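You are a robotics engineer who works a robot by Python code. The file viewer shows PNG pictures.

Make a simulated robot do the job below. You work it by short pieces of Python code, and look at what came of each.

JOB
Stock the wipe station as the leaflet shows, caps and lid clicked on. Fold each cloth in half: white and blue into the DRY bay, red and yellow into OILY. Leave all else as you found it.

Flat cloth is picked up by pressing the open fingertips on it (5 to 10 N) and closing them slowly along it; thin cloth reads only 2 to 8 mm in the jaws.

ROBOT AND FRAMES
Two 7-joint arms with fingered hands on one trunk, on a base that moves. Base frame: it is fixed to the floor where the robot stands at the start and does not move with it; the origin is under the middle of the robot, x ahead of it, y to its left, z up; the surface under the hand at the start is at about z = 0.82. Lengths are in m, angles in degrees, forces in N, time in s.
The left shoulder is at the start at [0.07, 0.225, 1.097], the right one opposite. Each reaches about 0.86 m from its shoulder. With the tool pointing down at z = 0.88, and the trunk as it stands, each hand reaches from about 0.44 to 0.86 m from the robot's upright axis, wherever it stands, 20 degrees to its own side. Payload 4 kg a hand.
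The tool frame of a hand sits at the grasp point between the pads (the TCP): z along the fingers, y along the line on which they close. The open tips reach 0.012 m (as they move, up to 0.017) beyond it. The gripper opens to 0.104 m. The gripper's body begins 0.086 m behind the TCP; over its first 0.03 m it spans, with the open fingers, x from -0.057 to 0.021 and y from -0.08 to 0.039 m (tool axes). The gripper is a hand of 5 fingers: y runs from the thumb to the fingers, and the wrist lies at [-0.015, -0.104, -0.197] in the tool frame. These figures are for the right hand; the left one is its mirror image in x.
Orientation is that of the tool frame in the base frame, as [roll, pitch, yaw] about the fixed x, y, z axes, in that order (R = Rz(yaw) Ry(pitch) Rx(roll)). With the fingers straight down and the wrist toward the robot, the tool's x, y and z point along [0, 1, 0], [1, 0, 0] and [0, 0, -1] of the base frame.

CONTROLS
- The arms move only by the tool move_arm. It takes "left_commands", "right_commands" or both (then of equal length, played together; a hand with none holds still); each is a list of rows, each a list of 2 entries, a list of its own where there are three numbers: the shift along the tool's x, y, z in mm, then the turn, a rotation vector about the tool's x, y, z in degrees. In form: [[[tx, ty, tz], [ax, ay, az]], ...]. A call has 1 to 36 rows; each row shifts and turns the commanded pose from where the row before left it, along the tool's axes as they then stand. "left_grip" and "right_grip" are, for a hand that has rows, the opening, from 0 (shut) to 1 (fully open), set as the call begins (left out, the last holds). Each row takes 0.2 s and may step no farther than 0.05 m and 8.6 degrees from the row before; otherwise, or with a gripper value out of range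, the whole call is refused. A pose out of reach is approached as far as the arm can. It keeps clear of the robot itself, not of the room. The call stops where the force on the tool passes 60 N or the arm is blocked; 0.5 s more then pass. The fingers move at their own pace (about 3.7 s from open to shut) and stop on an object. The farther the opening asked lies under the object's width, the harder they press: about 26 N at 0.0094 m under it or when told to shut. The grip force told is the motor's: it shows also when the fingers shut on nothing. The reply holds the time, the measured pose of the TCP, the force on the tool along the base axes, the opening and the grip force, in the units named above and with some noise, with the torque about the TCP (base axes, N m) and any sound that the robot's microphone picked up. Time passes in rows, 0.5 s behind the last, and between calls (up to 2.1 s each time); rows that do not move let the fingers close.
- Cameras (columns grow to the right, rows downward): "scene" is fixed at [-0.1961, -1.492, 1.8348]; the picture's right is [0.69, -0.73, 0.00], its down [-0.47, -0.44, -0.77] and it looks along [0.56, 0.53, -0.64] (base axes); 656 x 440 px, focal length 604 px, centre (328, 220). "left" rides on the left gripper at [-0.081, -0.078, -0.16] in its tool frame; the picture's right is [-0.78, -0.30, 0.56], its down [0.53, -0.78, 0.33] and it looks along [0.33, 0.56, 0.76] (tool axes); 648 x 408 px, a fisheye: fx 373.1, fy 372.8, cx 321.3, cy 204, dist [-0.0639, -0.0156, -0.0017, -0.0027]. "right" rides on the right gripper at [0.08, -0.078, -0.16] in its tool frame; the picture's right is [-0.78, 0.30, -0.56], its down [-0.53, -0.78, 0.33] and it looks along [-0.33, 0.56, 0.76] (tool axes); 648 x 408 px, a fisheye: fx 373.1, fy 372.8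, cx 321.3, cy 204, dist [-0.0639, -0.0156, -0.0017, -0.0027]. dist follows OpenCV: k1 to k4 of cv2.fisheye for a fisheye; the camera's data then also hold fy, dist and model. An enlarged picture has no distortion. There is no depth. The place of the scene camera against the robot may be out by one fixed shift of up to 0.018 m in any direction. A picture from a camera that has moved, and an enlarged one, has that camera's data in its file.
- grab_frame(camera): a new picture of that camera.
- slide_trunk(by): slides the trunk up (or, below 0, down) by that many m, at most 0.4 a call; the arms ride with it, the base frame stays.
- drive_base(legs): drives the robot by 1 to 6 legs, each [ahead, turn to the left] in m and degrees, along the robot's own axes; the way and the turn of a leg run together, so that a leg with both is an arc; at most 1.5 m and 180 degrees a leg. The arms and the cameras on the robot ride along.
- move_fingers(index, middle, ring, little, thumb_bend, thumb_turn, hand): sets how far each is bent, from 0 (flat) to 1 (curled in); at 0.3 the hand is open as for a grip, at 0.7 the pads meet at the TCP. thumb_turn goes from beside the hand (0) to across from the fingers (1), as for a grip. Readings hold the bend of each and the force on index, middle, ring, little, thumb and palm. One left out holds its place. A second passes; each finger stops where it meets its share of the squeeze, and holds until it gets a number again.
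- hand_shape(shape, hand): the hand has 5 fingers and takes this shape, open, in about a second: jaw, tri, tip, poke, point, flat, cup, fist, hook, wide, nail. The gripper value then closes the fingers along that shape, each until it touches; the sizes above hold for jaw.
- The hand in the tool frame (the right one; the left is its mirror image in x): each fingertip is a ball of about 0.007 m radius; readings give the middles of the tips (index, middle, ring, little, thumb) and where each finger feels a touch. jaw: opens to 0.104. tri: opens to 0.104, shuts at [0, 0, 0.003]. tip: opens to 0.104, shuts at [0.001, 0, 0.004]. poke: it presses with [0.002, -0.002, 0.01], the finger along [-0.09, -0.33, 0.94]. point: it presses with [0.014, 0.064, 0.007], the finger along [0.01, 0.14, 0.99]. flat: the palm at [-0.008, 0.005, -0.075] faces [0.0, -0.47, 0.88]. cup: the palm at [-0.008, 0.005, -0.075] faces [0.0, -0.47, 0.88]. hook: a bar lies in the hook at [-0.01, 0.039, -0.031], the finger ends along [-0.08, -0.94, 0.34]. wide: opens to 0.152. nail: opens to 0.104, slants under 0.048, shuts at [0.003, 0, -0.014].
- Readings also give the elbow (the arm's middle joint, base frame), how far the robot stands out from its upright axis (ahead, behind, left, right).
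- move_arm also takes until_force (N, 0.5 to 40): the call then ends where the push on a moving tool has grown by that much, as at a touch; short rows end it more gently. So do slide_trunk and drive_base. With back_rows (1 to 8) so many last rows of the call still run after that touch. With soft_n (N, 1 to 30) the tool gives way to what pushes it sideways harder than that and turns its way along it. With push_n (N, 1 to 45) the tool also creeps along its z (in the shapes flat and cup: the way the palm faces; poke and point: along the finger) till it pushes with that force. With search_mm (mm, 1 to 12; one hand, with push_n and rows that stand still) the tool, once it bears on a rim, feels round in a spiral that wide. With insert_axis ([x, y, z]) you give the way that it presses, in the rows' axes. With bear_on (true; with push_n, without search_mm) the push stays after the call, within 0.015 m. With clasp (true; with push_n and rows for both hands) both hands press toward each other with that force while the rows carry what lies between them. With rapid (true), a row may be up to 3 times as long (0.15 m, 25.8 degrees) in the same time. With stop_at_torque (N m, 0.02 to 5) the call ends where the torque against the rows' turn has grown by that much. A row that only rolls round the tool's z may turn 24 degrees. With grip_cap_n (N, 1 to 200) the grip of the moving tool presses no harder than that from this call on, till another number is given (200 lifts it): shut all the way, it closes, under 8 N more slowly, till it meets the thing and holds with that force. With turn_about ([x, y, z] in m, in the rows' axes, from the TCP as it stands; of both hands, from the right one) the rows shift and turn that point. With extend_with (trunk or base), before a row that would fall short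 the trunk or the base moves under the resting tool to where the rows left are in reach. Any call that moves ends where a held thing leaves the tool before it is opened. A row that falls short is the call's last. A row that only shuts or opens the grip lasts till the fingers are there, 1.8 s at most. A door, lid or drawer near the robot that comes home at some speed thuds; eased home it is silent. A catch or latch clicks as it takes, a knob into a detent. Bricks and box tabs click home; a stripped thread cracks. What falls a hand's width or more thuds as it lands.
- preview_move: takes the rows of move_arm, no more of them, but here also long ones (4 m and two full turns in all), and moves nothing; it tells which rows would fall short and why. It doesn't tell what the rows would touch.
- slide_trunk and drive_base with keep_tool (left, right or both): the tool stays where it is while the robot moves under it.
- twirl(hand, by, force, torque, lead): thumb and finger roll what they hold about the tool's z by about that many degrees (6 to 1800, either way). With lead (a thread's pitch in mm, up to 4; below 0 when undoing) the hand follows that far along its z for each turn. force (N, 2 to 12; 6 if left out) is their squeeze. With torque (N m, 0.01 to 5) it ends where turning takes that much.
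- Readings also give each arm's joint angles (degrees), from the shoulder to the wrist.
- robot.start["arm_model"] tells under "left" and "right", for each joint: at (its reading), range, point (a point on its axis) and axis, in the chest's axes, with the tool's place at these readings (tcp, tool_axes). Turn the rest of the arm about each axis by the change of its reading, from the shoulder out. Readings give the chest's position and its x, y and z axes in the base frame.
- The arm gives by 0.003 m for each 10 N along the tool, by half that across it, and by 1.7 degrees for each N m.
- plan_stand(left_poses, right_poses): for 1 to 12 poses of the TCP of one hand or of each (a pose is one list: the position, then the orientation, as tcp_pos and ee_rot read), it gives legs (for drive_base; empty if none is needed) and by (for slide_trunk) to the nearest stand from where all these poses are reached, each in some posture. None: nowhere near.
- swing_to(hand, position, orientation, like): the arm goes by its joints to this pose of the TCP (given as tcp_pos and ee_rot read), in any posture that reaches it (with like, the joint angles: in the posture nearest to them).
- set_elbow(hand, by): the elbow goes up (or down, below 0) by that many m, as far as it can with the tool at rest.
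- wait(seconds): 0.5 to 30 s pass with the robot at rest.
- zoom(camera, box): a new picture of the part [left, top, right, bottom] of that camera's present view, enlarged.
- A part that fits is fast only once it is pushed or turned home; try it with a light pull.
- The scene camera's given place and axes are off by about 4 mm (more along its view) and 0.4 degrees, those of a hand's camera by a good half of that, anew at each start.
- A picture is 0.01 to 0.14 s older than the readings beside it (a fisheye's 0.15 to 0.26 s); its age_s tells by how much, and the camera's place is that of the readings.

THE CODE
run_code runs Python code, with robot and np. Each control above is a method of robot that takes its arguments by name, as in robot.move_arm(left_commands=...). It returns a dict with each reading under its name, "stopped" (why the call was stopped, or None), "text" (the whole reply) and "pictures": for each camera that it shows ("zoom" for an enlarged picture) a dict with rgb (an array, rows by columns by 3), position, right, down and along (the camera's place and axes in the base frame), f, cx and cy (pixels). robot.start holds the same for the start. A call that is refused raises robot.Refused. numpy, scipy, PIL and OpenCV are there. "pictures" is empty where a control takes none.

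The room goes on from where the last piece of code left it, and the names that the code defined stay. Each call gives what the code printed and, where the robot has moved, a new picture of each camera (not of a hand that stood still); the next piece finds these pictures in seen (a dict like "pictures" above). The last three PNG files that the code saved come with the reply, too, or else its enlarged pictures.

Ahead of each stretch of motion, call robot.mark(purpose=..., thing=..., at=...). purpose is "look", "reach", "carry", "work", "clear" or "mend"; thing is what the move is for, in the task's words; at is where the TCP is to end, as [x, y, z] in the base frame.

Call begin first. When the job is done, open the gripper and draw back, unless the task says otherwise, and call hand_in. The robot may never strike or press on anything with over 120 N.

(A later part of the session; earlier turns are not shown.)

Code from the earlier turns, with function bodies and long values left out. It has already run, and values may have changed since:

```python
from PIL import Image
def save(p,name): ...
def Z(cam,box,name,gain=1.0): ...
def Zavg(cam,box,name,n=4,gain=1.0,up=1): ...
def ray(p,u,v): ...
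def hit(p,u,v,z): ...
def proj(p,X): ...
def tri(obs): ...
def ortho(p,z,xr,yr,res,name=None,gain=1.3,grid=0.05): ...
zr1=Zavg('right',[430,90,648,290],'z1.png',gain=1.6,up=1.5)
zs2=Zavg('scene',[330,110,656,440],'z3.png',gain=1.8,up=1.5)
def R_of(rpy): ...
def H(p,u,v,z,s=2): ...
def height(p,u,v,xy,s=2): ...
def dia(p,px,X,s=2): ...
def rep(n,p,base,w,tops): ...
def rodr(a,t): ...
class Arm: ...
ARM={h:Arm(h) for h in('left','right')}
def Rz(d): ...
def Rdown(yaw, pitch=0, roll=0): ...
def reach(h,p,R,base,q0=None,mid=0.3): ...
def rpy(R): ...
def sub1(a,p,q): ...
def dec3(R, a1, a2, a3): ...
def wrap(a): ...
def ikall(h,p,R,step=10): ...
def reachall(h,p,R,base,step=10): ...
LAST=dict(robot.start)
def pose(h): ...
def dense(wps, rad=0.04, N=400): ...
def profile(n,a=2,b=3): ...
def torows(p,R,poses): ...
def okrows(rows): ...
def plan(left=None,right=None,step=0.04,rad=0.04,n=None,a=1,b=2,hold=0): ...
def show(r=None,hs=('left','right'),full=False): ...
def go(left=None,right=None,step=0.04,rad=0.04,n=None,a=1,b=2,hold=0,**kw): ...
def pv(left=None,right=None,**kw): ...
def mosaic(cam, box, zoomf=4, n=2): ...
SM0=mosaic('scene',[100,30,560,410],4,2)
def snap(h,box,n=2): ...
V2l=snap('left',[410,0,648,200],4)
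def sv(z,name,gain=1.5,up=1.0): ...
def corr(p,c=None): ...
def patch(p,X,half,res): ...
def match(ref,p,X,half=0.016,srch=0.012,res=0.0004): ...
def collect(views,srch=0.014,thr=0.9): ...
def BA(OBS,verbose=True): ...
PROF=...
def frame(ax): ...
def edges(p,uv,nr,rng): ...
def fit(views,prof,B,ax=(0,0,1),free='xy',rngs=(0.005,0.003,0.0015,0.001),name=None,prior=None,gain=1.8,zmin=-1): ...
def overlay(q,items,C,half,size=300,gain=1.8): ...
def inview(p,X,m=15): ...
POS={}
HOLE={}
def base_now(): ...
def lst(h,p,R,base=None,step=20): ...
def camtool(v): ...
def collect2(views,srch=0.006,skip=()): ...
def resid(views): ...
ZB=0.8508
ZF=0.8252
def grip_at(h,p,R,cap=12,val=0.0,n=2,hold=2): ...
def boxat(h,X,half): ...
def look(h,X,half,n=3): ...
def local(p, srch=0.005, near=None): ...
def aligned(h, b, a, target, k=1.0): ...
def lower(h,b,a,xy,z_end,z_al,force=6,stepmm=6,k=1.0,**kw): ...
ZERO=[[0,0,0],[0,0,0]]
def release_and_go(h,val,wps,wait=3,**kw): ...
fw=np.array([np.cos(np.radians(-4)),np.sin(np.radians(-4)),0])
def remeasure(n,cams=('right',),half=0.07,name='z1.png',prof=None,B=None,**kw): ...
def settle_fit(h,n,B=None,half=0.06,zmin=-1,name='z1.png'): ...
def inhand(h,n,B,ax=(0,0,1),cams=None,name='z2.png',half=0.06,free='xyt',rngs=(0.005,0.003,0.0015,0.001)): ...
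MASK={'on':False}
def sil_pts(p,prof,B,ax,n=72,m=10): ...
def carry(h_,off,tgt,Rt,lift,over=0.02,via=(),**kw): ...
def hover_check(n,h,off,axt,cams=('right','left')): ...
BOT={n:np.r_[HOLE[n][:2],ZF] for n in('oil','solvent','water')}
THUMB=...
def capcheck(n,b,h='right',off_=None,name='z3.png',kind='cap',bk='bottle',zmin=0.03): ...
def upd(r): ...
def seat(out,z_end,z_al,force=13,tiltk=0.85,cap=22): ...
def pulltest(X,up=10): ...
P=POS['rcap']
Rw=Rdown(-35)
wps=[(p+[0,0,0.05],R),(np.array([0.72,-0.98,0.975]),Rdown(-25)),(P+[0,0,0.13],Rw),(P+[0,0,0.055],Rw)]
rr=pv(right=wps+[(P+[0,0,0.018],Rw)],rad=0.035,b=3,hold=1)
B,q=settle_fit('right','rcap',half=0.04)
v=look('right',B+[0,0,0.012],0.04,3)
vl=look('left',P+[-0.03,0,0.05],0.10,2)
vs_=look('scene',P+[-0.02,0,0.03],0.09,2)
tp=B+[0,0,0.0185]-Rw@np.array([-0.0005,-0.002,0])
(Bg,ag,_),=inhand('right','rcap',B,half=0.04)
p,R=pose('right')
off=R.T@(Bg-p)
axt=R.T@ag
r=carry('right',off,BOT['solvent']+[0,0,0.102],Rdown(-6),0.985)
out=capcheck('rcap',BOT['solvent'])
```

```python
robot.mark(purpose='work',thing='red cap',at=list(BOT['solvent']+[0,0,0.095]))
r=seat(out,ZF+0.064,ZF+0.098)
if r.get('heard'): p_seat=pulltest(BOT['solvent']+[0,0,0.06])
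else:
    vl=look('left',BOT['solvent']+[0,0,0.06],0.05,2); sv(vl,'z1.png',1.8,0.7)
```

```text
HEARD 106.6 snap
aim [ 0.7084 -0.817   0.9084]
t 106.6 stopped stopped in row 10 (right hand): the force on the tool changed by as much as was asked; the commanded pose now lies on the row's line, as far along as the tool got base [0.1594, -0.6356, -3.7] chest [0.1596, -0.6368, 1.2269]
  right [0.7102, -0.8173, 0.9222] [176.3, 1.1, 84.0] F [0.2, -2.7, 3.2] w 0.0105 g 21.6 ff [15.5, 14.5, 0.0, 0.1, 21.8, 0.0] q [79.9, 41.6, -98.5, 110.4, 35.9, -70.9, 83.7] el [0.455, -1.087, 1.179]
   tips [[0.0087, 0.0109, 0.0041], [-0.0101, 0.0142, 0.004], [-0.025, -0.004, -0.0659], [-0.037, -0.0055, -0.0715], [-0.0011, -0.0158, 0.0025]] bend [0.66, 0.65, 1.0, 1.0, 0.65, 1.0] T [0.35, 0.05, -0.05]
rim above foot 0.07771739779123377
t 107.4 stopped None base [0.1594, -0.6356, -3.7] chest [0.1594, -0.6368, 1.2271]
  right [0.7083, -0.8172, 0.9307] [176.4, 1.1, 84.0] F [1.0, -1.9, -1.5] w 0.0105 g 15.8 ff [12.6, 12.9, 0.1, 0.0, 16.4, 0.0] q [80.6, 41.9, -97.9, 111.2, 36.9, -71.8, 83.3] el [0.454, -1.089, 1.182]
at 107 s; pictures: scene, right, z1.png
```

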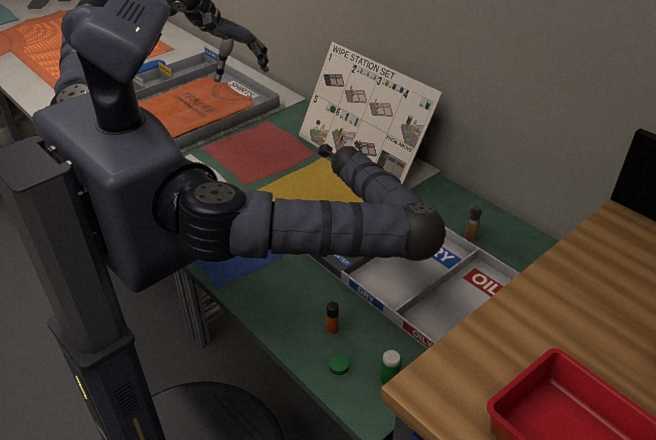

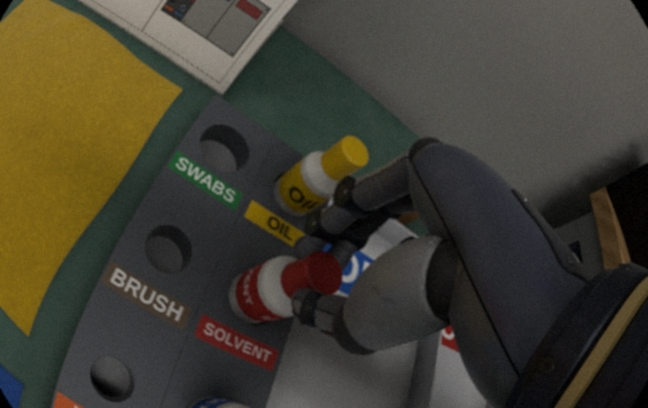

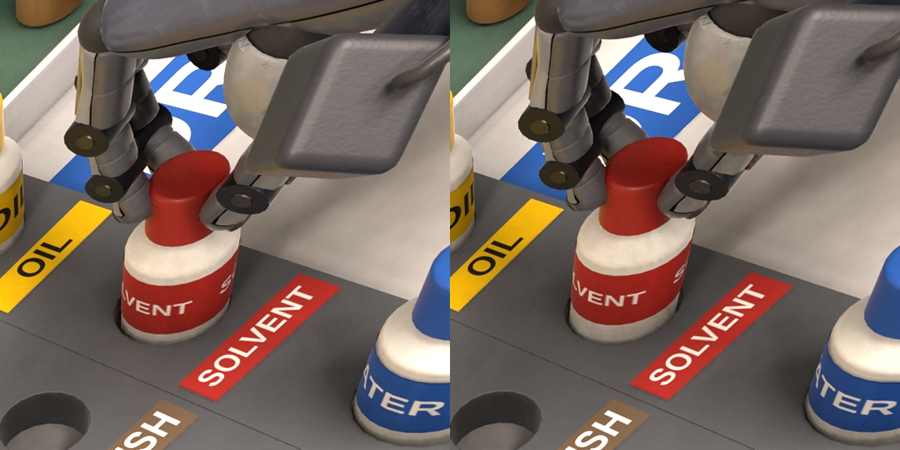

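```python
lf=np.array([-fw[1],fw[0],0])
Xb,_=tri([(corr(zr1),569/1.5,499/1.5),(corr(zs2),891/1.5,181/1.5)]); print('bench top far',Xb,hit(corr(zs2),436/1.5,556/1.5,Xb[2]))
print(tri([(corr(V2l),331/1.5,247/1.5),(corr(zr1),523/1.5,512/1.5)]))
BC=hit(corr(zs2),436/1.5,556/1.5,1.05); BTOP=1.05
def benchdist(X):
    d=np.atleast_2d(X)-BC; a=np.maximum(0,-(d@fw)); b=np.maximum(0,d@lf); c=np.maximum(0,d[:,2]); return np.sqrt(a*a+b*b+c*c)
def armclear(h,q,base):
    x,R,P,A=ARM[h].fk(q); Rb=Rz(base[2]); o=np.array([base[0],base[1],base[3]]); P=P@Rb.T+o; x=Rb@x+o; R=Rb@R
    segs=[(P[1],P[3],0.06),(P[3],P[5],0.055),(P[5],x+R@[-0.015 if h=='right' else 0.015,-0.02,-0.09],0.048)]
    return [round(float(benchdist(a+np.linspace(0,1,12)[:,None]*(b-a)).min()-r),3) for a,b,r in segs]
def survey(h,p,R,base):
    sols,D=reachall(h,p,R,base,10); print('  D=%.3f'%D)
    for q,m,E in sols:
        if (q[5]<0 if h=='right' else q[5]>0) and -125<q[2]<-60 and q[1]<95: print('     ',q.round(),'m%3d'%m,E.round(2),armclear(h,q,base))
for base in((-0.01,-0.625,-4,1.227),(-0.01,-0.60,-22,1.227)):
    print(base)
    for n,dz,yaw in(('tube',0.048,-30),('lid',0.013,-30),('wax',0.055,-20)):
        print(n); survey('right',POS[n]+[0,0,dz],Rdown(yaw),base)
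```

```text
bench top far [ 0.9564 -1.24    1.047 ] [ 0.2569 -1.186   1.047 ]
(array([ 1.0518, -1.349 ,  0.9959]), [0.0010062164112260906, 0.0010062164112259293])
(-0.01, -0.625, -4, 1.227)
tube
  D=0.372
      [ 67.  84. -97. 116.  32. -53.  84.] m 27 [ 0.07 -1.18  1.2 ] [0.183, 0.058, 0.052]
lid
  D=0.313
      [ 46.  78. -86. 129.  16. -68. 100.] m 15 [ 0.09 -1.18  1.17] [0.146, 0.095, 0.141]
wax
  D=0.322
      [  84.   63. -116.  127.   28.  -69.  100.] m 16 [ 0.19 -1.15  1.2 ] [0.11, 0.103, 0.216]
      [ 64.  66. -93. 127.  27. -73.  92.] m 16 [ 0.16 -1.16  1.16] [0.087, 0.083, 0.216]
      [ 44.  64. -70. 127.  25. -77.  83.] m 16 [ 0.14 -1.15  1.12] [0.079, 0.075, 0.216]
(-0.01, -0.6, -22, 1.227)
tube
  D=0.438
      [  84.   57. -110.  101.   41.  -50.   77.] m 36 [ 0.05 -1.15  1.2 ] [0.194, 0.064, 0.052]
      [ 70.  58. -92. 101.  39. -55.  69.] m 42 [ 0.04 -1.15  1.16] [0.189, 0.061, 0.052]
      [ 56.  57. -74. 101.  37. -60.  62.] m 42 [ 0.02 -1.14  1.12] [0.188, 0.06, 0.052]
lid
  D=0.375
      [  73.   55. -107.  116.   25.  -63.   93.] m 28 [ 0.05 -1.15  1.16] [0.174, 0.116, 0.141]
      [ 59.  56. -90. 116.  24. -67.  84.] m 28 [ 0.03 -1.14  1.12] [0.181, 0.12, 0.141]
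      [ 44.  55. -72. 116.  22. -70.  76.] m 28 [ 0.01 -1.13  1.08] [0.194, 0.128, 0.141]
      [  85.   52. -123.  116.   26.  -59.  102.] m 23 [ 0.08 -1.15  1.2 ] [0.175, 0.116, 0.141]
wax
  D=0.390
      [  87.   40. -115.  112.   35.  -61.   92.] m 31 [ 0.14 -1.12  1.2 ] [0.145, 0.131, 0.216]
      [  76.   43. -102.  112.   34.  -66.   84.] m 31 [ 0.12 -1.12  1.16] [0.128, 0.118, 0.216]
      [ 65.  44. -89. 112.  31. -71.  77.] m 31 [ 0.1  -1.12  1.12] [0.122, 0.113, 0.216]
      [ 54.  43. -75. 112.  28. -75.  69.] m 31 [ 0.09 -1.11  1.08] [0.128, 0.118, 0.216]
      [ 45.  40. -63. 112.  25. -79.  61.] m 31 [ 0.08 -1.09  1.04] [0.145, 0.131, 0.216]
at 107 s; pictures: none, as the robot has not moved
```

```python
def after(base,legs):
    x,y,hd,z=base
    for d,t in legs:
        a=np.radians(hd);tt=np.radians(t); c=d if abs(tt)<1e-6 else d*np.sin(tt/2)/(tt/2)
        x+=c*np.cos(a+tt/2);y+=c*np.sin(a+tt/2);hd+=t
    return (x,y,hd,z)
def before(p,R,legs):
    # the pose to hold now so that the drive brings the tool to (p,R)
    b0=base_now(); b1=after(b0,legs); M=Rz(b0[2]-b1[2])
    return M@(np.array(p)-[b1[0],b1[1],0])+[b0[0],b0[1],0],M@R
p,R=pose('right')
r=upd(robot.move_arm(right_commands=torows(p,R,[(p-[0,0,0.004],R),(p-[0,0,0.0083],R)]))); show(hs=['right'])
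BACK=[[-0.15,-14]]; FWD=[[0.15,14]]
p,R=pose('right'); P=POS['tube']; Rw=Rdown(-30)
wps=[(p+[0,0,0.05],R),before(P+[0,0,0.125],Rw,BACK)]; print(wps[-1][0])
rr=pv(right=wps,rad=0.03); assert 'every row' in rr['text']
robot.mark(purpose='reach',thing='swab tube',at=list(P+[0,0,0.047]))
r=release_and_go('right',0.68,wps,rad=0.03,wait=2); show(hs=['right'])
r=upd(robot.drive_base(legs=BACK)); show()
MASK['on']=False
o,_=remeasure('tube',('right',),name='z1.png')
pv(right=[(P+[0,0,0.047],Rw)])
```

```text
t 108.3 stopped None base [0.1594, -0.6356, -3.7] chest [0.1595, -0.6369, 1.2271]
  right [0.7091, -0.8171, 0.923] [176.3, 1.1, 84.0] F [0.4, -2.2, 0.7] w 0.0105 g 19.9 ff [12.6, 13.0, 0.0, 0.0, 16.6, 0.1] q [79.7, 41.6, -98.2, 110.6, 35.8, -71.2, 83.6] el [0.454, -1.087, 1.178]
[ 0.6648 -1.01    0.9472]
8 rows: every row is in reach
right fingertips at the last pose, as now bent (base frame): [[0.678, -1.005, 0.942], [0.675, -1.023, 0.943], [0.654, -1.033, 1.013], [0.649, -1.044, 1.018], [0.649, -1.006, 0.944]]
t 111.8 stopped None base [0.1594, -0.6356, -3.7] chest [0.1595, -0.637, 1.2268]
  right [0.6644, -1.0106, 0.9468] [-179.7, -0.3, 74.4] F [1.1, 0.1, 3.0] w 0.0706 g 0.0 ff [0.0, 0.0, 0.0, 0.0, 0.0, 0.0] q [82.3, 71.2, -96.3, 114.6, 47.5, -60.8, 68.6] el [0.316, -1.18, 1.208]
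t 113.8 stopped None base [0.0095, -0.609, -18.1] chest [0.0137, -0.6095, 1.2268]
  left [0.5093, -0.5382, 1.1893] [-180.0, 0.1, 57.2] F [-0.1, 0.0, 1.6] w 0.1037 g 0.1 ff [0.0, 0.0, 0.1, 0.1, 0.0, 0.1] q [104.7, 65.3, -72.9, 125.9, -93.9, 85.4, -133.0] el [0.379, -0.184, 1.272]
  right [0.4138, -1.0932, 0.9464] [-179.9, 0.1, 59.9] F [-0.5, -0.1, 1.5] w 0.0706 g 0.0 ff [0.0, 0.0, 0.1, 0.0, 0.0, 0.0] q [82.1, 70.9, -96.2, 114.9, 46.7, -61.7, 69.5] el [0.036, -1.174, 1.207]
tube right [ 0.414  -1.0925  0.8222] [1.4 0.4 0. ] [0. 0. 1.] [(166, 179)]
3 rows: every row is in reach
right fingertips at the last pose, as now bent (base frame): [[0.453, -1.106, 0.866], [0.444, -1.122, 0.866], [0.393, -1.111, 0.925], [0.387, -1.12, 0.932], [0.374, -1.071, 0.867]]
at 114 s; pictures: scene, right, left, z1.png
```

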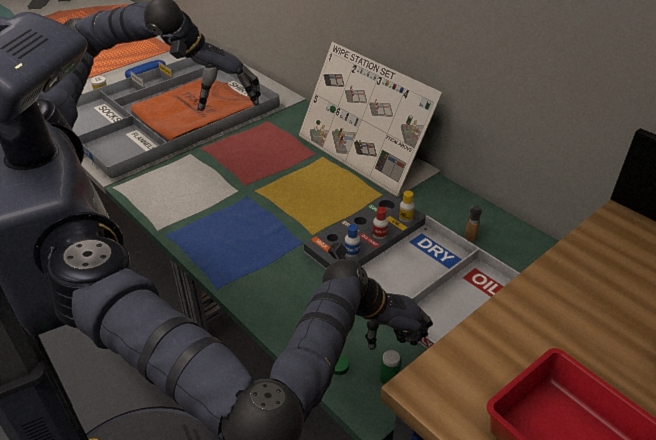

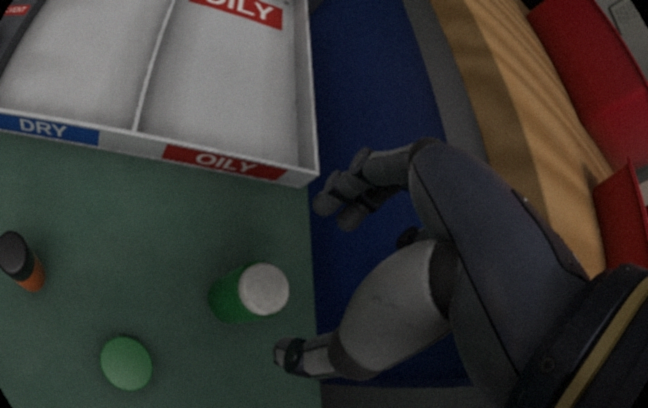

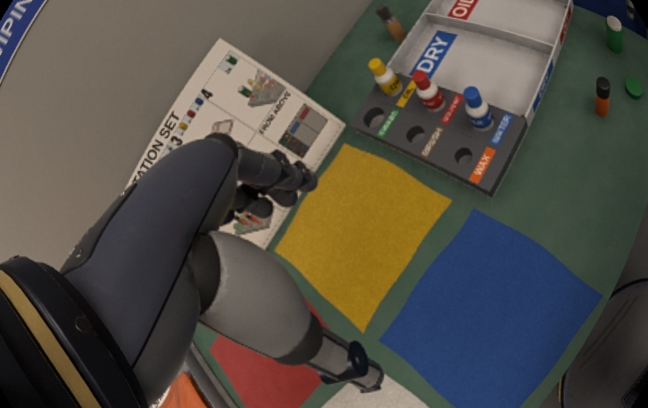

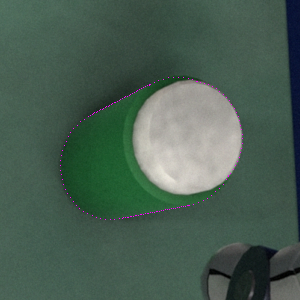

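```python
r=go(right=[(P+[0.0005,0,0.051],Rw)],step=0.03,hold=2); show(hs=['right'])
THUMB_CAP=THUMB.copy(); THUMB_BOT=np.array([(283,312),(300,300),(335,305),(350,286),(363,264),(393,246),(430,234),(650,234),(650,410),(360,372),(286,350)],np.float32)
THUMB=THUMB_BOT; MASK['on']=True
B,q=settle_fit('right','tube')
assert q>0.5 and np.linalg.norm(B-P)<0.006
r=grip_at('right',B+[0,0,0.051]-Rw@np.array([0,-0.0015,0]),Rw,cap=14,hold=6); show(hs=['right'],full=True)
res=inhand('right','tube',B,cams=('right','scene','left'))
Bg,ag,_=res[0]
p,R=pose('right'); off=R.T@(Bg-p); axt=R.T@ag; print(off,axt)
```

```text
t 115.0 stopped None base [0.0095, -0.609, -18.1] chest [0.0126, -0.6092, 1.2268]
  right [0.4123, -1.0923, 0.8731] [-180.0, 0.1, 59.9] F [-0.3, -0.1, 1.2] w 0.0706 g 0.0 ff [0.0, 0.0, 0.0, 0.0, 0.0, 0.1] q [72.9, 67.6, -98.2, 110.0, 36.5, -54.9, 76.2] el [0.049, -1.17, 1.182]
tube seen at [ 0.4127 -1.0926  0.8222] [0.1 0.3 0. ] [(101, 111)]
t 117.1 stopped None base [0.0095, -0.609, -18.1] chest [0.0126, -0.6092, 1.2268]
  right [0.4136, -1.0938, 0.8732] [-180.0, 0.1, 59.9] F [-0.5, 0.3, 1.4] w 0.032 g 10.1 ff [5.5, 3.6, 0.0, 0.0, 8.8, 0.1] q [73.0, 67.5, -98.2, 109.6, 36.7, -54.7, 75.9] el [0.05, -1.17, 1.182]
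   tips [[0.009, 0.0213, 0.0041], [-0.0088, 0.0216, 0.0038], [-0.0254, -0.0075, -0.0578], [-0.0354, -0.008, -0.0646], [-0.0002, -0.0258, 0.0031]] bend [0.58, 0.59, 0.97, 0.98, 0.56, 1.0] T [0.19, 0.05, -0.21]
tube right [ 0.4119 -1.0924  0.8222] [ 0.006 -0.004  1.   ] [(103, 113)]
tube scene [ 0.4125 -1.0932  0.8222] [0.01  0.012 1.   ] [(77, 125)]
tube left [ 0.4124 -1.0927  0.8222] [-0.006 -0.004  1.   ] [(101, 185)]
[ 0.0005 -0.0022  0.051 ] [-0.0019  0.0074 -1.    ]
at 117 s; pictures: scene, right, z1.png, z2.png
```

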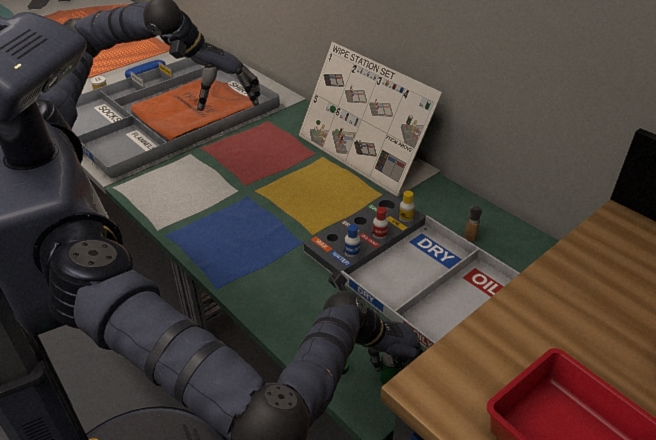

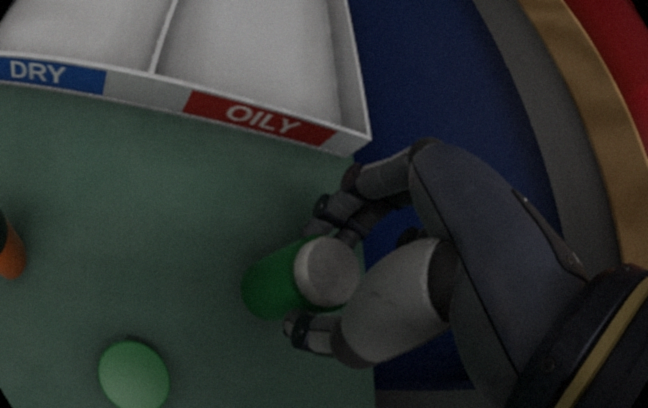

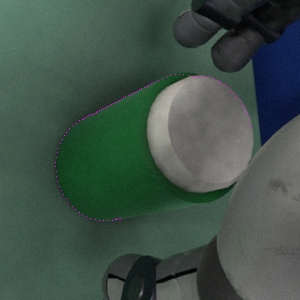

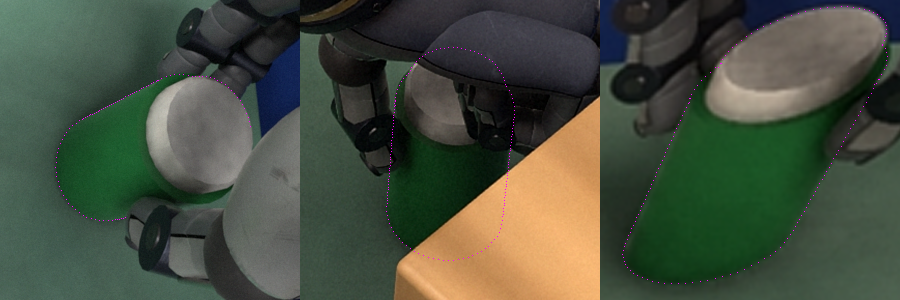

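```python
h=HOLE['swabs']; Rt=Rdown(20)
tp=np.r_[h[:2],ZB+0.010]-Rt@off
robot.mark(purpose='carry',thing='swab tube',at=list(np.r_[h[:2],ZF+0.051]))
wps=[(p+[0,0.005,0.07],R),(p+[0.06,0.07,0.13],Rdown(-20)),before(np.r_[tp[:2],1.005],Rt,FWD)]
rr=pv(right=wps,rad=0.05); assert 'every row' in rr['text']
r=go(right=wps,rad=0.05); show(hs=['right'])
r=upd(robot.drive_base(legs=FWD)); show(hs=['right'])
r=go(right=[(tp+[0,0,0.05],Rt),(tp+[0,0,0.012],Rt)],step=0.025,hold=2); show(hs=['right'],full=True)
out=hover_check('tube',h,off,axt)
vl=look('left',h+[0,-0.03,0.07],0.09,2); sv(vl,'z1.png',1.8)
```

```text
11 rows: every row is in reach
right fingertips at the last pose, as now bent (base frame): [[0.637, -0.874, 1.003], [0.638, -0.892, 1.003], [0.612, -0.911, 1.065], [0.612, -0.922, 1.072], [0.59, -0.888, 1.004]]
t 119.7 stopped None base [0.0096, -0.609, -18.1] chest [0.0128, -0.6092, 1.2262]
  right [0.6166, -0.8854, 1.0062] [179.9, -0.4, 96.3] F [0.1, -1.4, 0.4] w 0.03 g 14.2 ff [7.7, 5.2, 0.0, 0.0, 13.4, 0.0] q [88.2, 29.5, -91.2, 82.1, 68.6, -55.7, 35.3] el [0.249, -1.074, 1.216]
t 121.7 stopped None base [0.1623, -0.6354, -3.8] chest [0.1584, -0.6367, 1.2262]
  right [0.811, -0.7584, 1.0073] [179.7, -0.2, 110.2] F [0.7, -0.6, -0.1] w 0.03 g 13.5 ff [7.1, 6.5, 0.1, 0.1, 13.8, 0.0] q [88.2, 29.6, -91.2, 82.5, 68.1, -55.8, 35.7] el [0.501, -1.03, 1.217]
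t 123.2 stopped None base [0.1622, -0.6354, -3.8] chest [0.1595, -0.636, 1.2266]
  right [0.8135, -0.7595, 0.9229] [179.8, -0.2, 110.3] F [0.3, -0.2, 0.7] w 0.03 g 13.4 ff [7.5, 5.8, 0.0, 0.0, 13.6, 0.0] q [80.5, 28.2, -94.1, 78.9, 61.5, -48.1, 37.6] el [0.5, -1.023, 1.176]
   tips [[0.009, 0.0213, 0.0041], [-0.0087, 0.0212, 0.0039], [-0.025, -0.0034, -0.0657], [-0.0364, -0.0063, -0.0712], [0.0005, -0.0255, 0.0032]] bend [0.58, 0.6, 1.0, 1.0, 0.56, 1.0] T [-0.07, 0.08, 0.04]
tube right [ 0.8122 -0.7597  0.8719] [0.004 0.002 1.   ] [(105, 113)]
tube left [ 0.8104 -0.7596  0.8719] [-0.006  0.005  1.   ] [(139, 178)]
    right marks 4 [ 0.9 -0.8] foot-hole [0.3 1.6] lean [0.2 0.1]
    left marks 3 [-0.4 -0.3] foot-hole [-0.1  1.1] lean [-0.3  0.3]
at 123 s; pictures: scene, right, left, z2.png, z1.png
```

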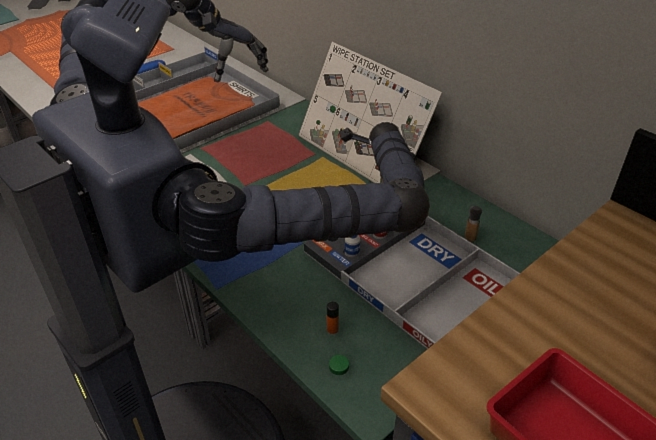

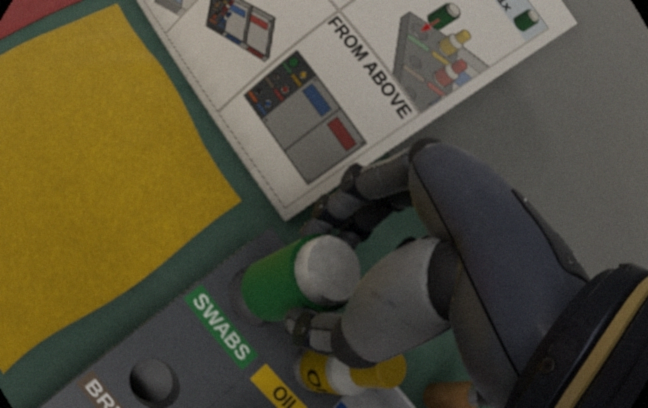

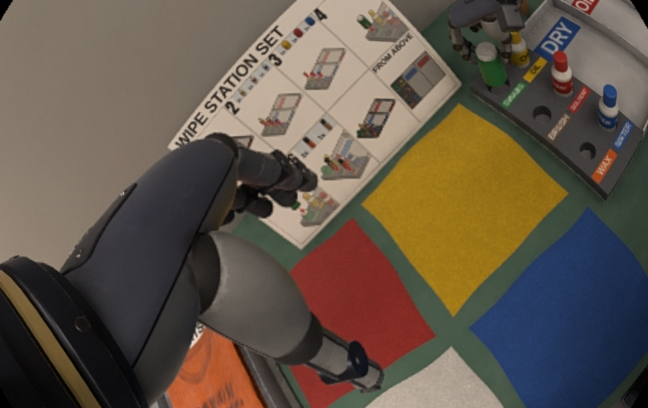

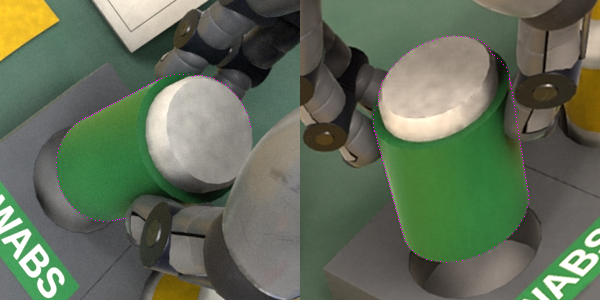

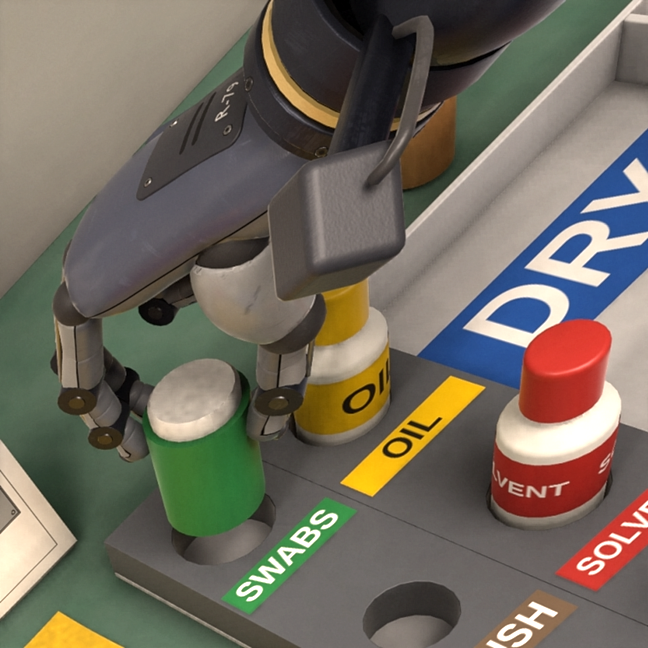

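```python
b=np.mean([o[0] for o in out],0); a=np.mean([o[1] for o in out],0)
r=lower('right',b,a,h[:2],ZF-0.0005,ZB+0.012); show(hs=['right'],full=True)
print(pose('right')[0][2]-ZF-0.051)
vl=look('left',h+[0,-0.03,0.04],0.09,2); sv(vl,'z1.png',1.8,0.8)
```

```text
aim [ 0.8135 -0.761   0.8757]
t 125.5 stopped None base [0.1622, -0.6354, -3.8] chest [0.1593, -0.6359, 1.2266]
  right [0.8138, -0.7611, 0.8773] [-179.8, 0.0, 110.3] F [1.4, 0.1, 3.7] w 0.03 g 14.1 ff [7.7, 5.9, 0.0, 0.0, 13.8, 0.1] q [76.0, 26.6, -94.7, 75.0, 58.5, -44.4, 37.3] el [0.499, -1.015, 1.152]
   tips [[0.009, 0.0213, 0.0041], [-0.0087, 0.0212, 0.0039], [-0.025, -0.0034, -0.0657], [-0.0364, -0.0063, -0.0712], [0.0005, -0.0255, 0.0032]] bend [0.58, 0.6, 1.0, 1.0, 0.56, 1.0] T [-0.03, 0.26, -0.11]
0.0010999999999999274
at 126 s; pictures: scene, right, z1.png
```

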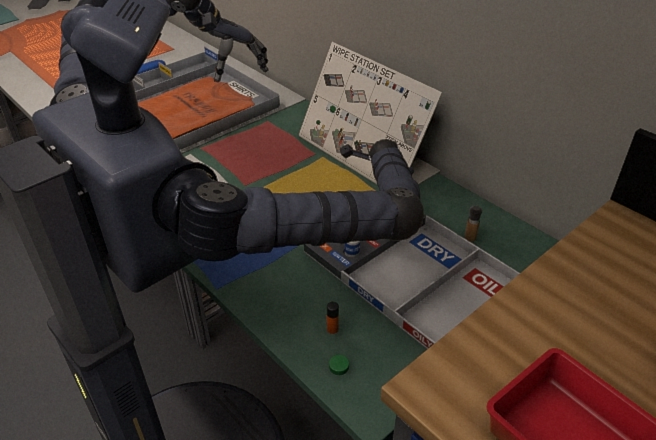

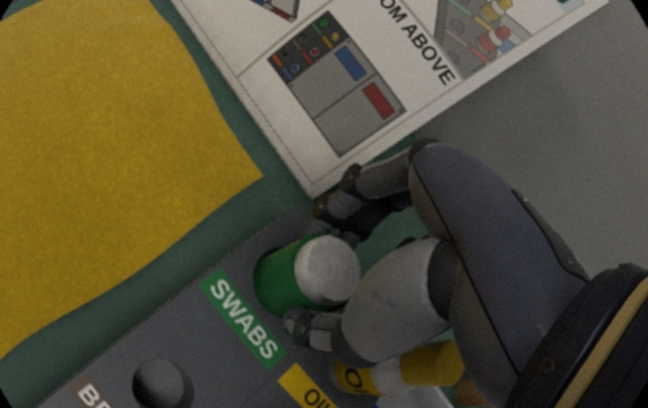

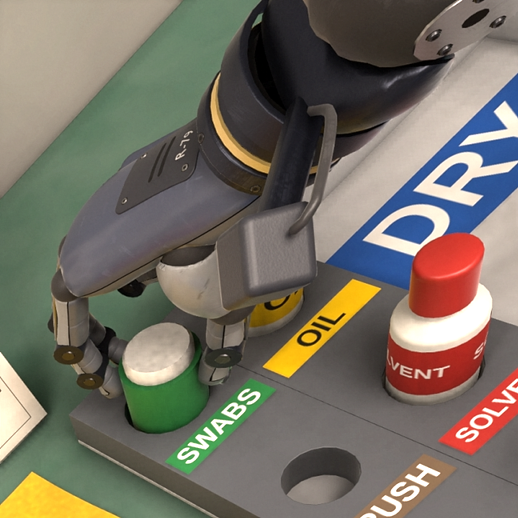

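```python
p,R=pose('right'); P=POS['lid']; Rw=Rdown(-28)
wps=[(p+[0,0,0.10],R),before(P+[0,0,0.14],Rw,BACK)]; print(wps[-1][0])
rr=pv(right=wps,rad=0.02); assert 'every row' in rr['text']
robot.mark(purpose='reach',thing='green lid',at=list(P+[0,0,0.0135]))
r=release_and_go('right',0.60,wps,rad=0.02,wait=3); show(hs=['right'])
r=upd(robot.drive_base(legs=BACK)); show(hs=['right'])
wps=[(P+[0,0,0.10],Rw),(P+[0,0,0.032],Rw)]
rr=pv(right=wps+[(P+[0,0,0.0135],Rw)]); assert 'every row' in rr['text']
r=go(right=wps,step=0.035,b=3,hold=2,right_grip=0.64); show(hs=['right'],full=True)
MASK['on']=True
B,q=settle_fit('right','lid',half=0.045)
v=look('right',B+[0,0,0.008],0.045,3); print('standing lid, free lean',fit([v],PROF['lid'],B,free='xyt',rngs=(0.002,0.001)))
```

```text
[ 0.5945 -0.9318  0.9622]
11 rows: every row is in reach
right fingertips at the last pose, as now bent (base frame): [[0.617, -0.928, 0.956], [0.612, -0.945, 0.956], [0.583, -0.955, 1.026], [0.578, -0.966, 1.031], [0.568, -0.925, 0.957]]
t 129.6 stopped None base [0.1622, -0.6354, -3.8] chest [0.1592, -0.6361, 1.226]
  right [0.593, -0.9308, 0.9604] [179.9, -0.5, 75.6] F [1.0, -0.7, 1.2] w 0.064 g 0.0 ff [0.1, 0.0, 0.1, 0.0, 0.1, 0.0] q [79.4, 70.8, -93.8, 134.1, 40.8, -74.6, 82.5] el [0.319, -1.178, 1.201]
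t 131.7 stopped None base [0.0069, -0.6117, -17.6] chest [0.0133, -0.6085, 1.226]
  right [0.3631, -0.9991, 0.9599] [-180.0, -0.4, 61.7] F [0.3, -0.5, 1.7] w 0.064 g 0.1 ff [0.1, 0.1, 0.0, 0.0, 0.0, 0.0] q [79.4, 70.7, -93.7, 134.0, 40.9, -74.7, 82.4] el [0.036, -1.173, 1.201]
5 rows: every row is in reach
right fingertips at the last pose, as now bent (base frame): [[0.399, -1.011, 0.832], [0.391, -1.026, 0.832], [0.344, -1.019, 0.891], [0.338, -1.028, 0.898], [0.327, -0.981, 0.833]]
t 133.3 stopped None base [0.0069, -0.6117, -17.6] chest [0.012, -0.6084, 1.2261]
  right [0.3622, -0.9999, 0.8548] [-179.9, 0.1, 62.1] F [0.8, 0.5, 1.3] w 0.0679 g 0.1 ff [0.1, 0.0, 0.0, 0.0, 0.1, 0.0] q [67.1, 65.7, -100.5, 125.3, 23.5, -66.1, 90.3] el [0.054, -1.165, 1.163]
   tips [[0.0078, 0.0402, 0.004], [-0.0091, 0.0401, 0.0041], [-0.0255, -0.007, -0.0551], [-0.0357, -0.0077, -0.0617], [-0.0005, -0.0406, 0.0029]] bend [0.45, 0.45, 0.95, 0.96, 0.43, 0.99] T [-0.04, 0.17, -0.24]
lid seen at [ 0.3636 -0.9988  0.8222] [0.6 1.5 0. ] [(92, 107)]
standing lid, free lean (array([ 0.3636, -0.9987,  0.8222]), array([ 0.0178, -0.0591,  0.9981]), [(106, 108)])
at 133 s; pictures: scene, right, left, z1.png
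```

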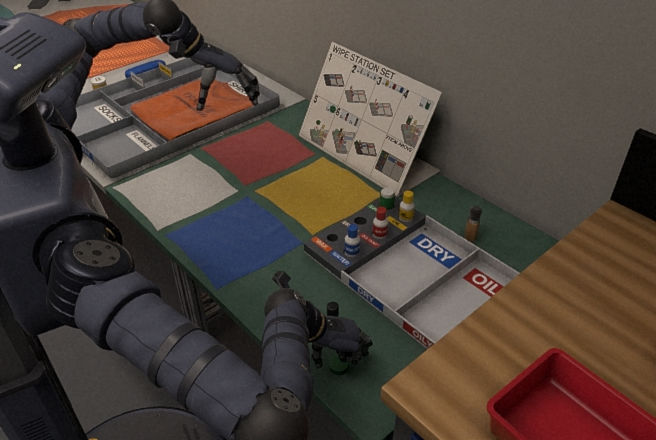

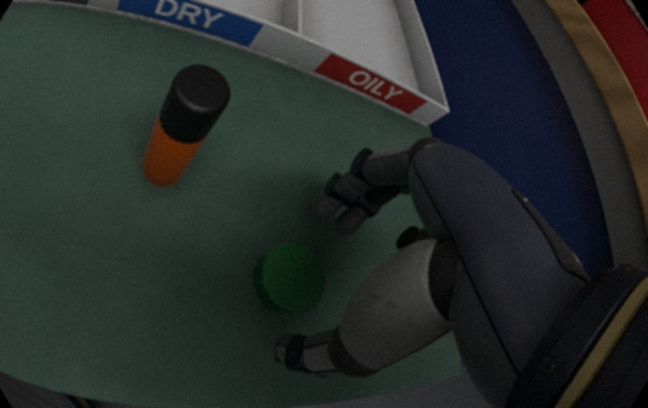

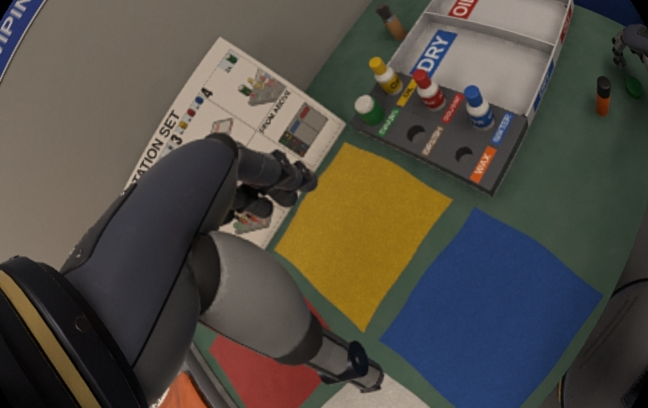

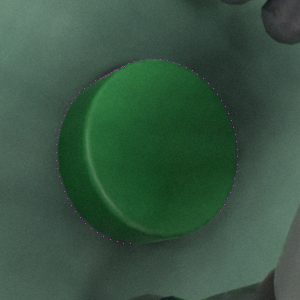

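```python
best=[]
for rr_ in(0.0194,0.0197,0.020,0.0203):
    for hh in(0.013,0.014,0.015,0.016):
        pr=[(rr_,0.0),(rr_,hh-0.001),(rr_-0.001,hh)]
        b1,a1,q1=fit([v],pr,B,free='xy',rngs=(0.0015,0.001)); b2,a2,q2=fit([SM0],pr,POS['lid'],free='xy',rngs=(0.0015,0.001))
        a3=fit([v],pr,b1,free='xyt',rngs=(0.001,))[1]
        best.append((q1[0][0]/q1[0][1]+q2[0][0]/q2[0][1],rr_,hh,b1.round(4),np.degrees(a3[:2]).round(1)))
for x in sorted(best,key=lambda t:-t[0])[:6]: print(x)
_,rr_,hh,B,_=max(best,key=lambda t:t[0]); PROF['lid']=[(rr_,0.0),(rr_,hh-0.001),(rr_-0.001,hh)]
tp=B+[0,0,0.0125]-Rw@np.array([0,-0.0018,0])
r=go(right=[(tp,Rw)],step=0.008,until_force=6); show(hs=['right'],full=True)
```

```text
(1.844959621275411, 0.0197, 0.016, array([ 0.3637, -0.9984,  0.8222]), array([ 2.5, -1. ]))
(1.7786259541984732, 0.02, 0.015, array([ 0.3638, -0.9988,  0.8222]), array([ 1.2, -0.6]))
(1.7364341085271318, 0.0203, 0.014, array([ 0.3638, -0.9992,  0.8222]), array([ 0.3, -0.2]))
(1.6146108297067845, 0.0197, 0.015, array([ 0.3641, -0.9988,  0.8222]), array([0.7, 3.2]))
(1.5435215946843854, 0.02, 0.014, array([ 0.3641, -0.9993,  0.8222]), array([-0.2,  3.6]))
(1.531954887218045, 0.0194, 0.016, array([ 0.3641, -0.9984,  0.8222]), array([1.7, 2.7]))
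t 134.7 stopped None base [0.007, -0.6117, -17.6] chest [0.012, -0.6084, 1.2261]
  right [0.3651, -0.9995, 0.8342] [-179.8, 0.1, 62.1] F [0.3, -0.8, 1.8] w 0.0679 g 0.1 ff [0.1, 0.0, 0.0, 0.1, 0.0, 0.0] q [64.6, 63.9, -100.8, 122.5, 20.9, -64.6, 91.8] el [0.06, -1.162, 1.153]
   tips [[0.0078, 0.0402, 0.004], [-0.0091, 0.0401, 0.0041], [-0.0255, -0.007, -0.0551], [-0.0357, -0.0077, -0.0617], [-0.0005, -0.0406, 0.0029]] bend [0.45, 0.45, 0.95, 0.96, 0.43, 0.99] T [0.01, 0.16, -0.07]
at 135 s; pictures: scene, right
```

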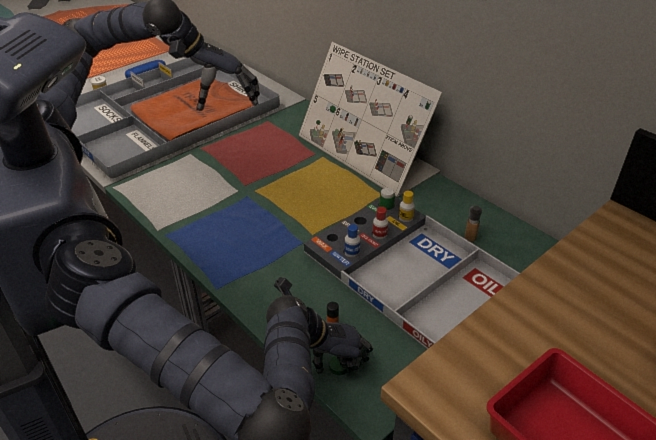

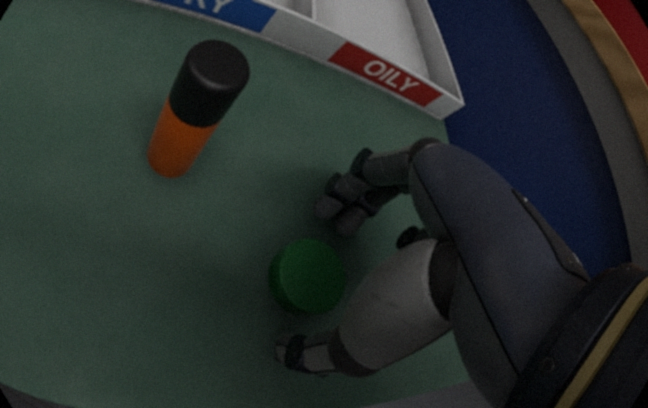

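```python
PROF['lid']=[(0.020,0.0),(0.020,0.014),(0.019,0.015)]
r=upd(robot.move_arm(right_commands=[ZERO]*6,right_grip=0.0,grip_cap_n=18)); show(hs=['right'],full=True)
res=inhand('right','lid',B,cams=('right','scene','left'),half=0.045,rngs=(0.003,0.0015,0.001))
Bg,ag,_=res[0]
p,R=pose('right'); off=R.T@(Bg-p); axt=R.T@ag; print(off,axt)
```

```text
t 137.5 stopped None base [0.007, -0.6117, -17.6] chest [0.012, -0.6084, 1.2261]
  right [0.3651, -0.9996, 0.8346] [-179.9, 0.1, 62.1] F [0.5, -0.6, 1.9] w 0.0304 g 18.2 ff [8.6, 9.4, 0.0, 0.0, 17.0, 0.0] q [64.6, 64.0, -100.8, 122.6, 20.8, -64.7, 91.7] el [0.06, -1.162, 1.153]
   tips [[0.0096, 0.0208, 0.0035], [-0.0088, 0.0204, 0.0031], [-0.0252, -0.006, -0.0642], [-0.0363, -0.0062, -0.0694], [0.0001, -0.0277, 0.0033]] bend [0.59, 0.6, 1.0, 1.0, 0.55, 1.0] T [-0.04, 0.17, -0.09]
lid right [ 0.3623 -0.9973  0.8222] [ 0.034 -0.     0.999] [(76, 90)]
lid scene [ 0.3615 -0.9996  0.8222] [ 0.038 -0.019  0.999] [(87, 128)]
lid left [ 0.3625 -0.9969  0.8222] [ 0.006 -0.011  1.   ] [(86, 125)]
[ 0.0007 -0.0035  0.0124] [ 0.0139  0.0282 -0.9995]
at 138 s; pictures: scene, right, z2.png
```

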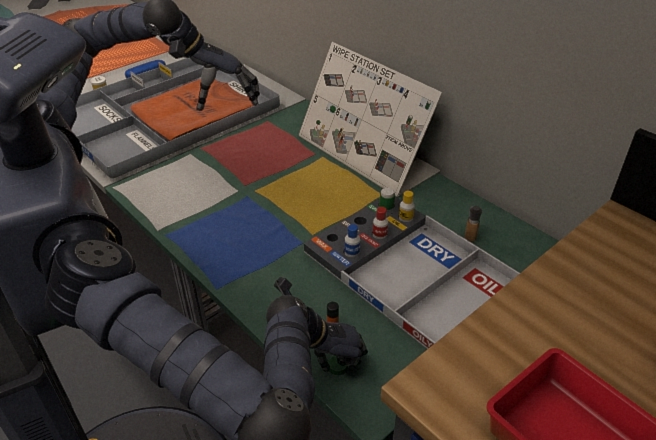

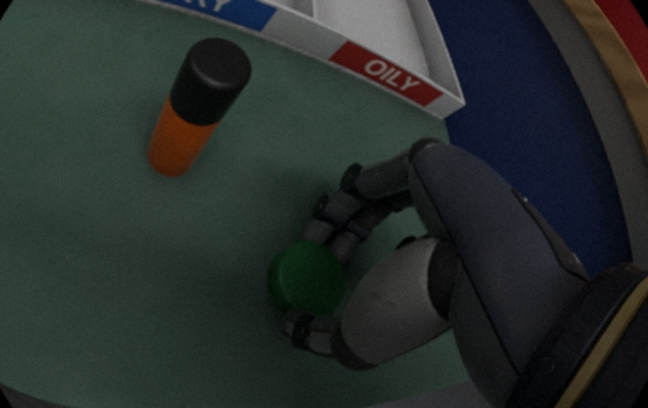

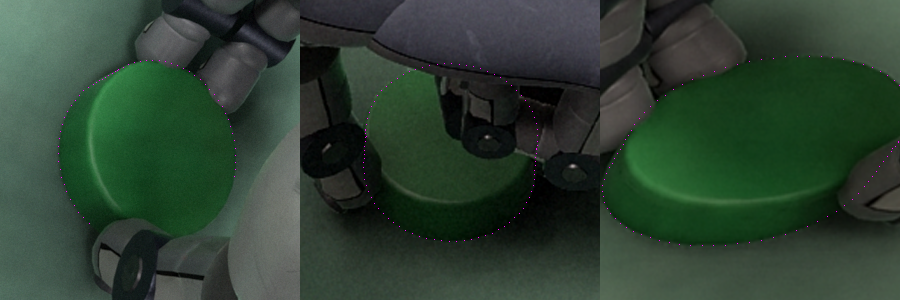

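```python
TB=np.r_[HOLE['swabs'][:2],ZF]; Rt=Rdown(20)
tp=TB+[0,0,0.075]-Rt@off
robot.mark(purpose='carry',thing='green lid',at=list(tp-[0,0,0.016]))
wps=[(p+[0.005,0,0.125],R),before(np.r_[tp[:2],0.975],Rt,FWD)]
rr=pv(right=wps,rad=0.04); assert 'every row' in rr['text']
r=go(right=wps,rad=0.04); show(hs=['right'])
r=upd(robot.drive_base(legs=FWD)); show(hs=['right'])
r=go(right=[(tp+[0,0,0.03],Rt),(tp,Rt)],step=0.02,hold=2); show(hs=['right'],full=True)
out=capcheck('lid',TB,kind='lid',bk='tube',zmin=0.028)
vl=look('left',TB+[0,0,0.07],0.05,2); sv(vl,'z1.png',1.8)
```

```text
12 rows: every row is in reach
right fingertips at the last pose, as now bent (base frame): [[0.638, -0.877, 0.973], [0.639, -0.895, 0.973], [0.614, -0.914, 1.041], [0.615, -0.926, 1.046], [0.59, -0.891, 0.974]]
t 140.3 stopped None base [0.0069, -0.6117, -17.6] chest [0.0121, -0.6082, 1.2256]
  right [0.619, -0.8878, 0.9769] [179.6, 0.0, 95.7] F [-0.2, -1.4, 1.2] w 0.0304 g 18.3 ff [8.7, 9.2, 0.1, 0.0, 17.0, 0.0] q [84.7, 29.2, -90.9, 81.1, 64.8, -53.9, 36.3] el [0.248, -1.0711, 1.198]
t 142.3 stopped None base [0.1627, -0.6382, -3.8] chest [0.1585, -0.6374, 1.2256]
  right [0.8148, -0.7622, 0.9771] [179.5, 0.0, 109.6] F [0.4, -1.0, 0.1] w 0.03 g 17.9 ff [10.1, 9.0, 0.0, 0.0, 17.4, 0.0] q [84.6, 29.3, -90.9, 81.3, 64.5, -53.8, 36.5] el [0.5, -1.03, 1.197]
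t 143.8 stopped None base [0.1627, -0.6382, -3.8] chest [0.1597, -0.637, 1.2256]
  right [0.8155, -0.7601, 0.9121] [-179.9, 0.2, 110.1] F [-0.4, 0.5, 1.5] w 0.03 g 18.1 ff [10.1, 9.1, 0.1, 0.0, 17.3, 0.1] q [78.3, 27.5, -92.1, 77.6, 59.9, -48.8, 36.6] el [0.5, -1.02, 1.164]
   tips [[0.0081, 0.0211, 0.004], [-0.0088, 0.0204, 0.0031], [-0.0254, -0.0051, -0.0655], [-0.0372, -0.0046, -0.0707], [0.0001, -0.0277, 0.0033]] bend [0.59, 0.6, 1.0, 1.0, 0.55, 1.0] T [-0.14, 0.16, -0.04]
right cap [ 0.8114 -0.7603  0.8997] [3.4 0.3] [(78, 91)] body [ 0.8113 -0.7611  0.8252] [(37, 46)] diff [ 0.1  0.8 74.5]
left cap [ 0.8098 -0.7592  0.8997] [ 1.6 -2. ] [(102, 128)] body [ 0.809  -0.7602  0.8252] [(48, 71)] diff [ 0.8  1.  74.5]
at 144 s; pictures: scene, right, left, z3.png, z1.png
```

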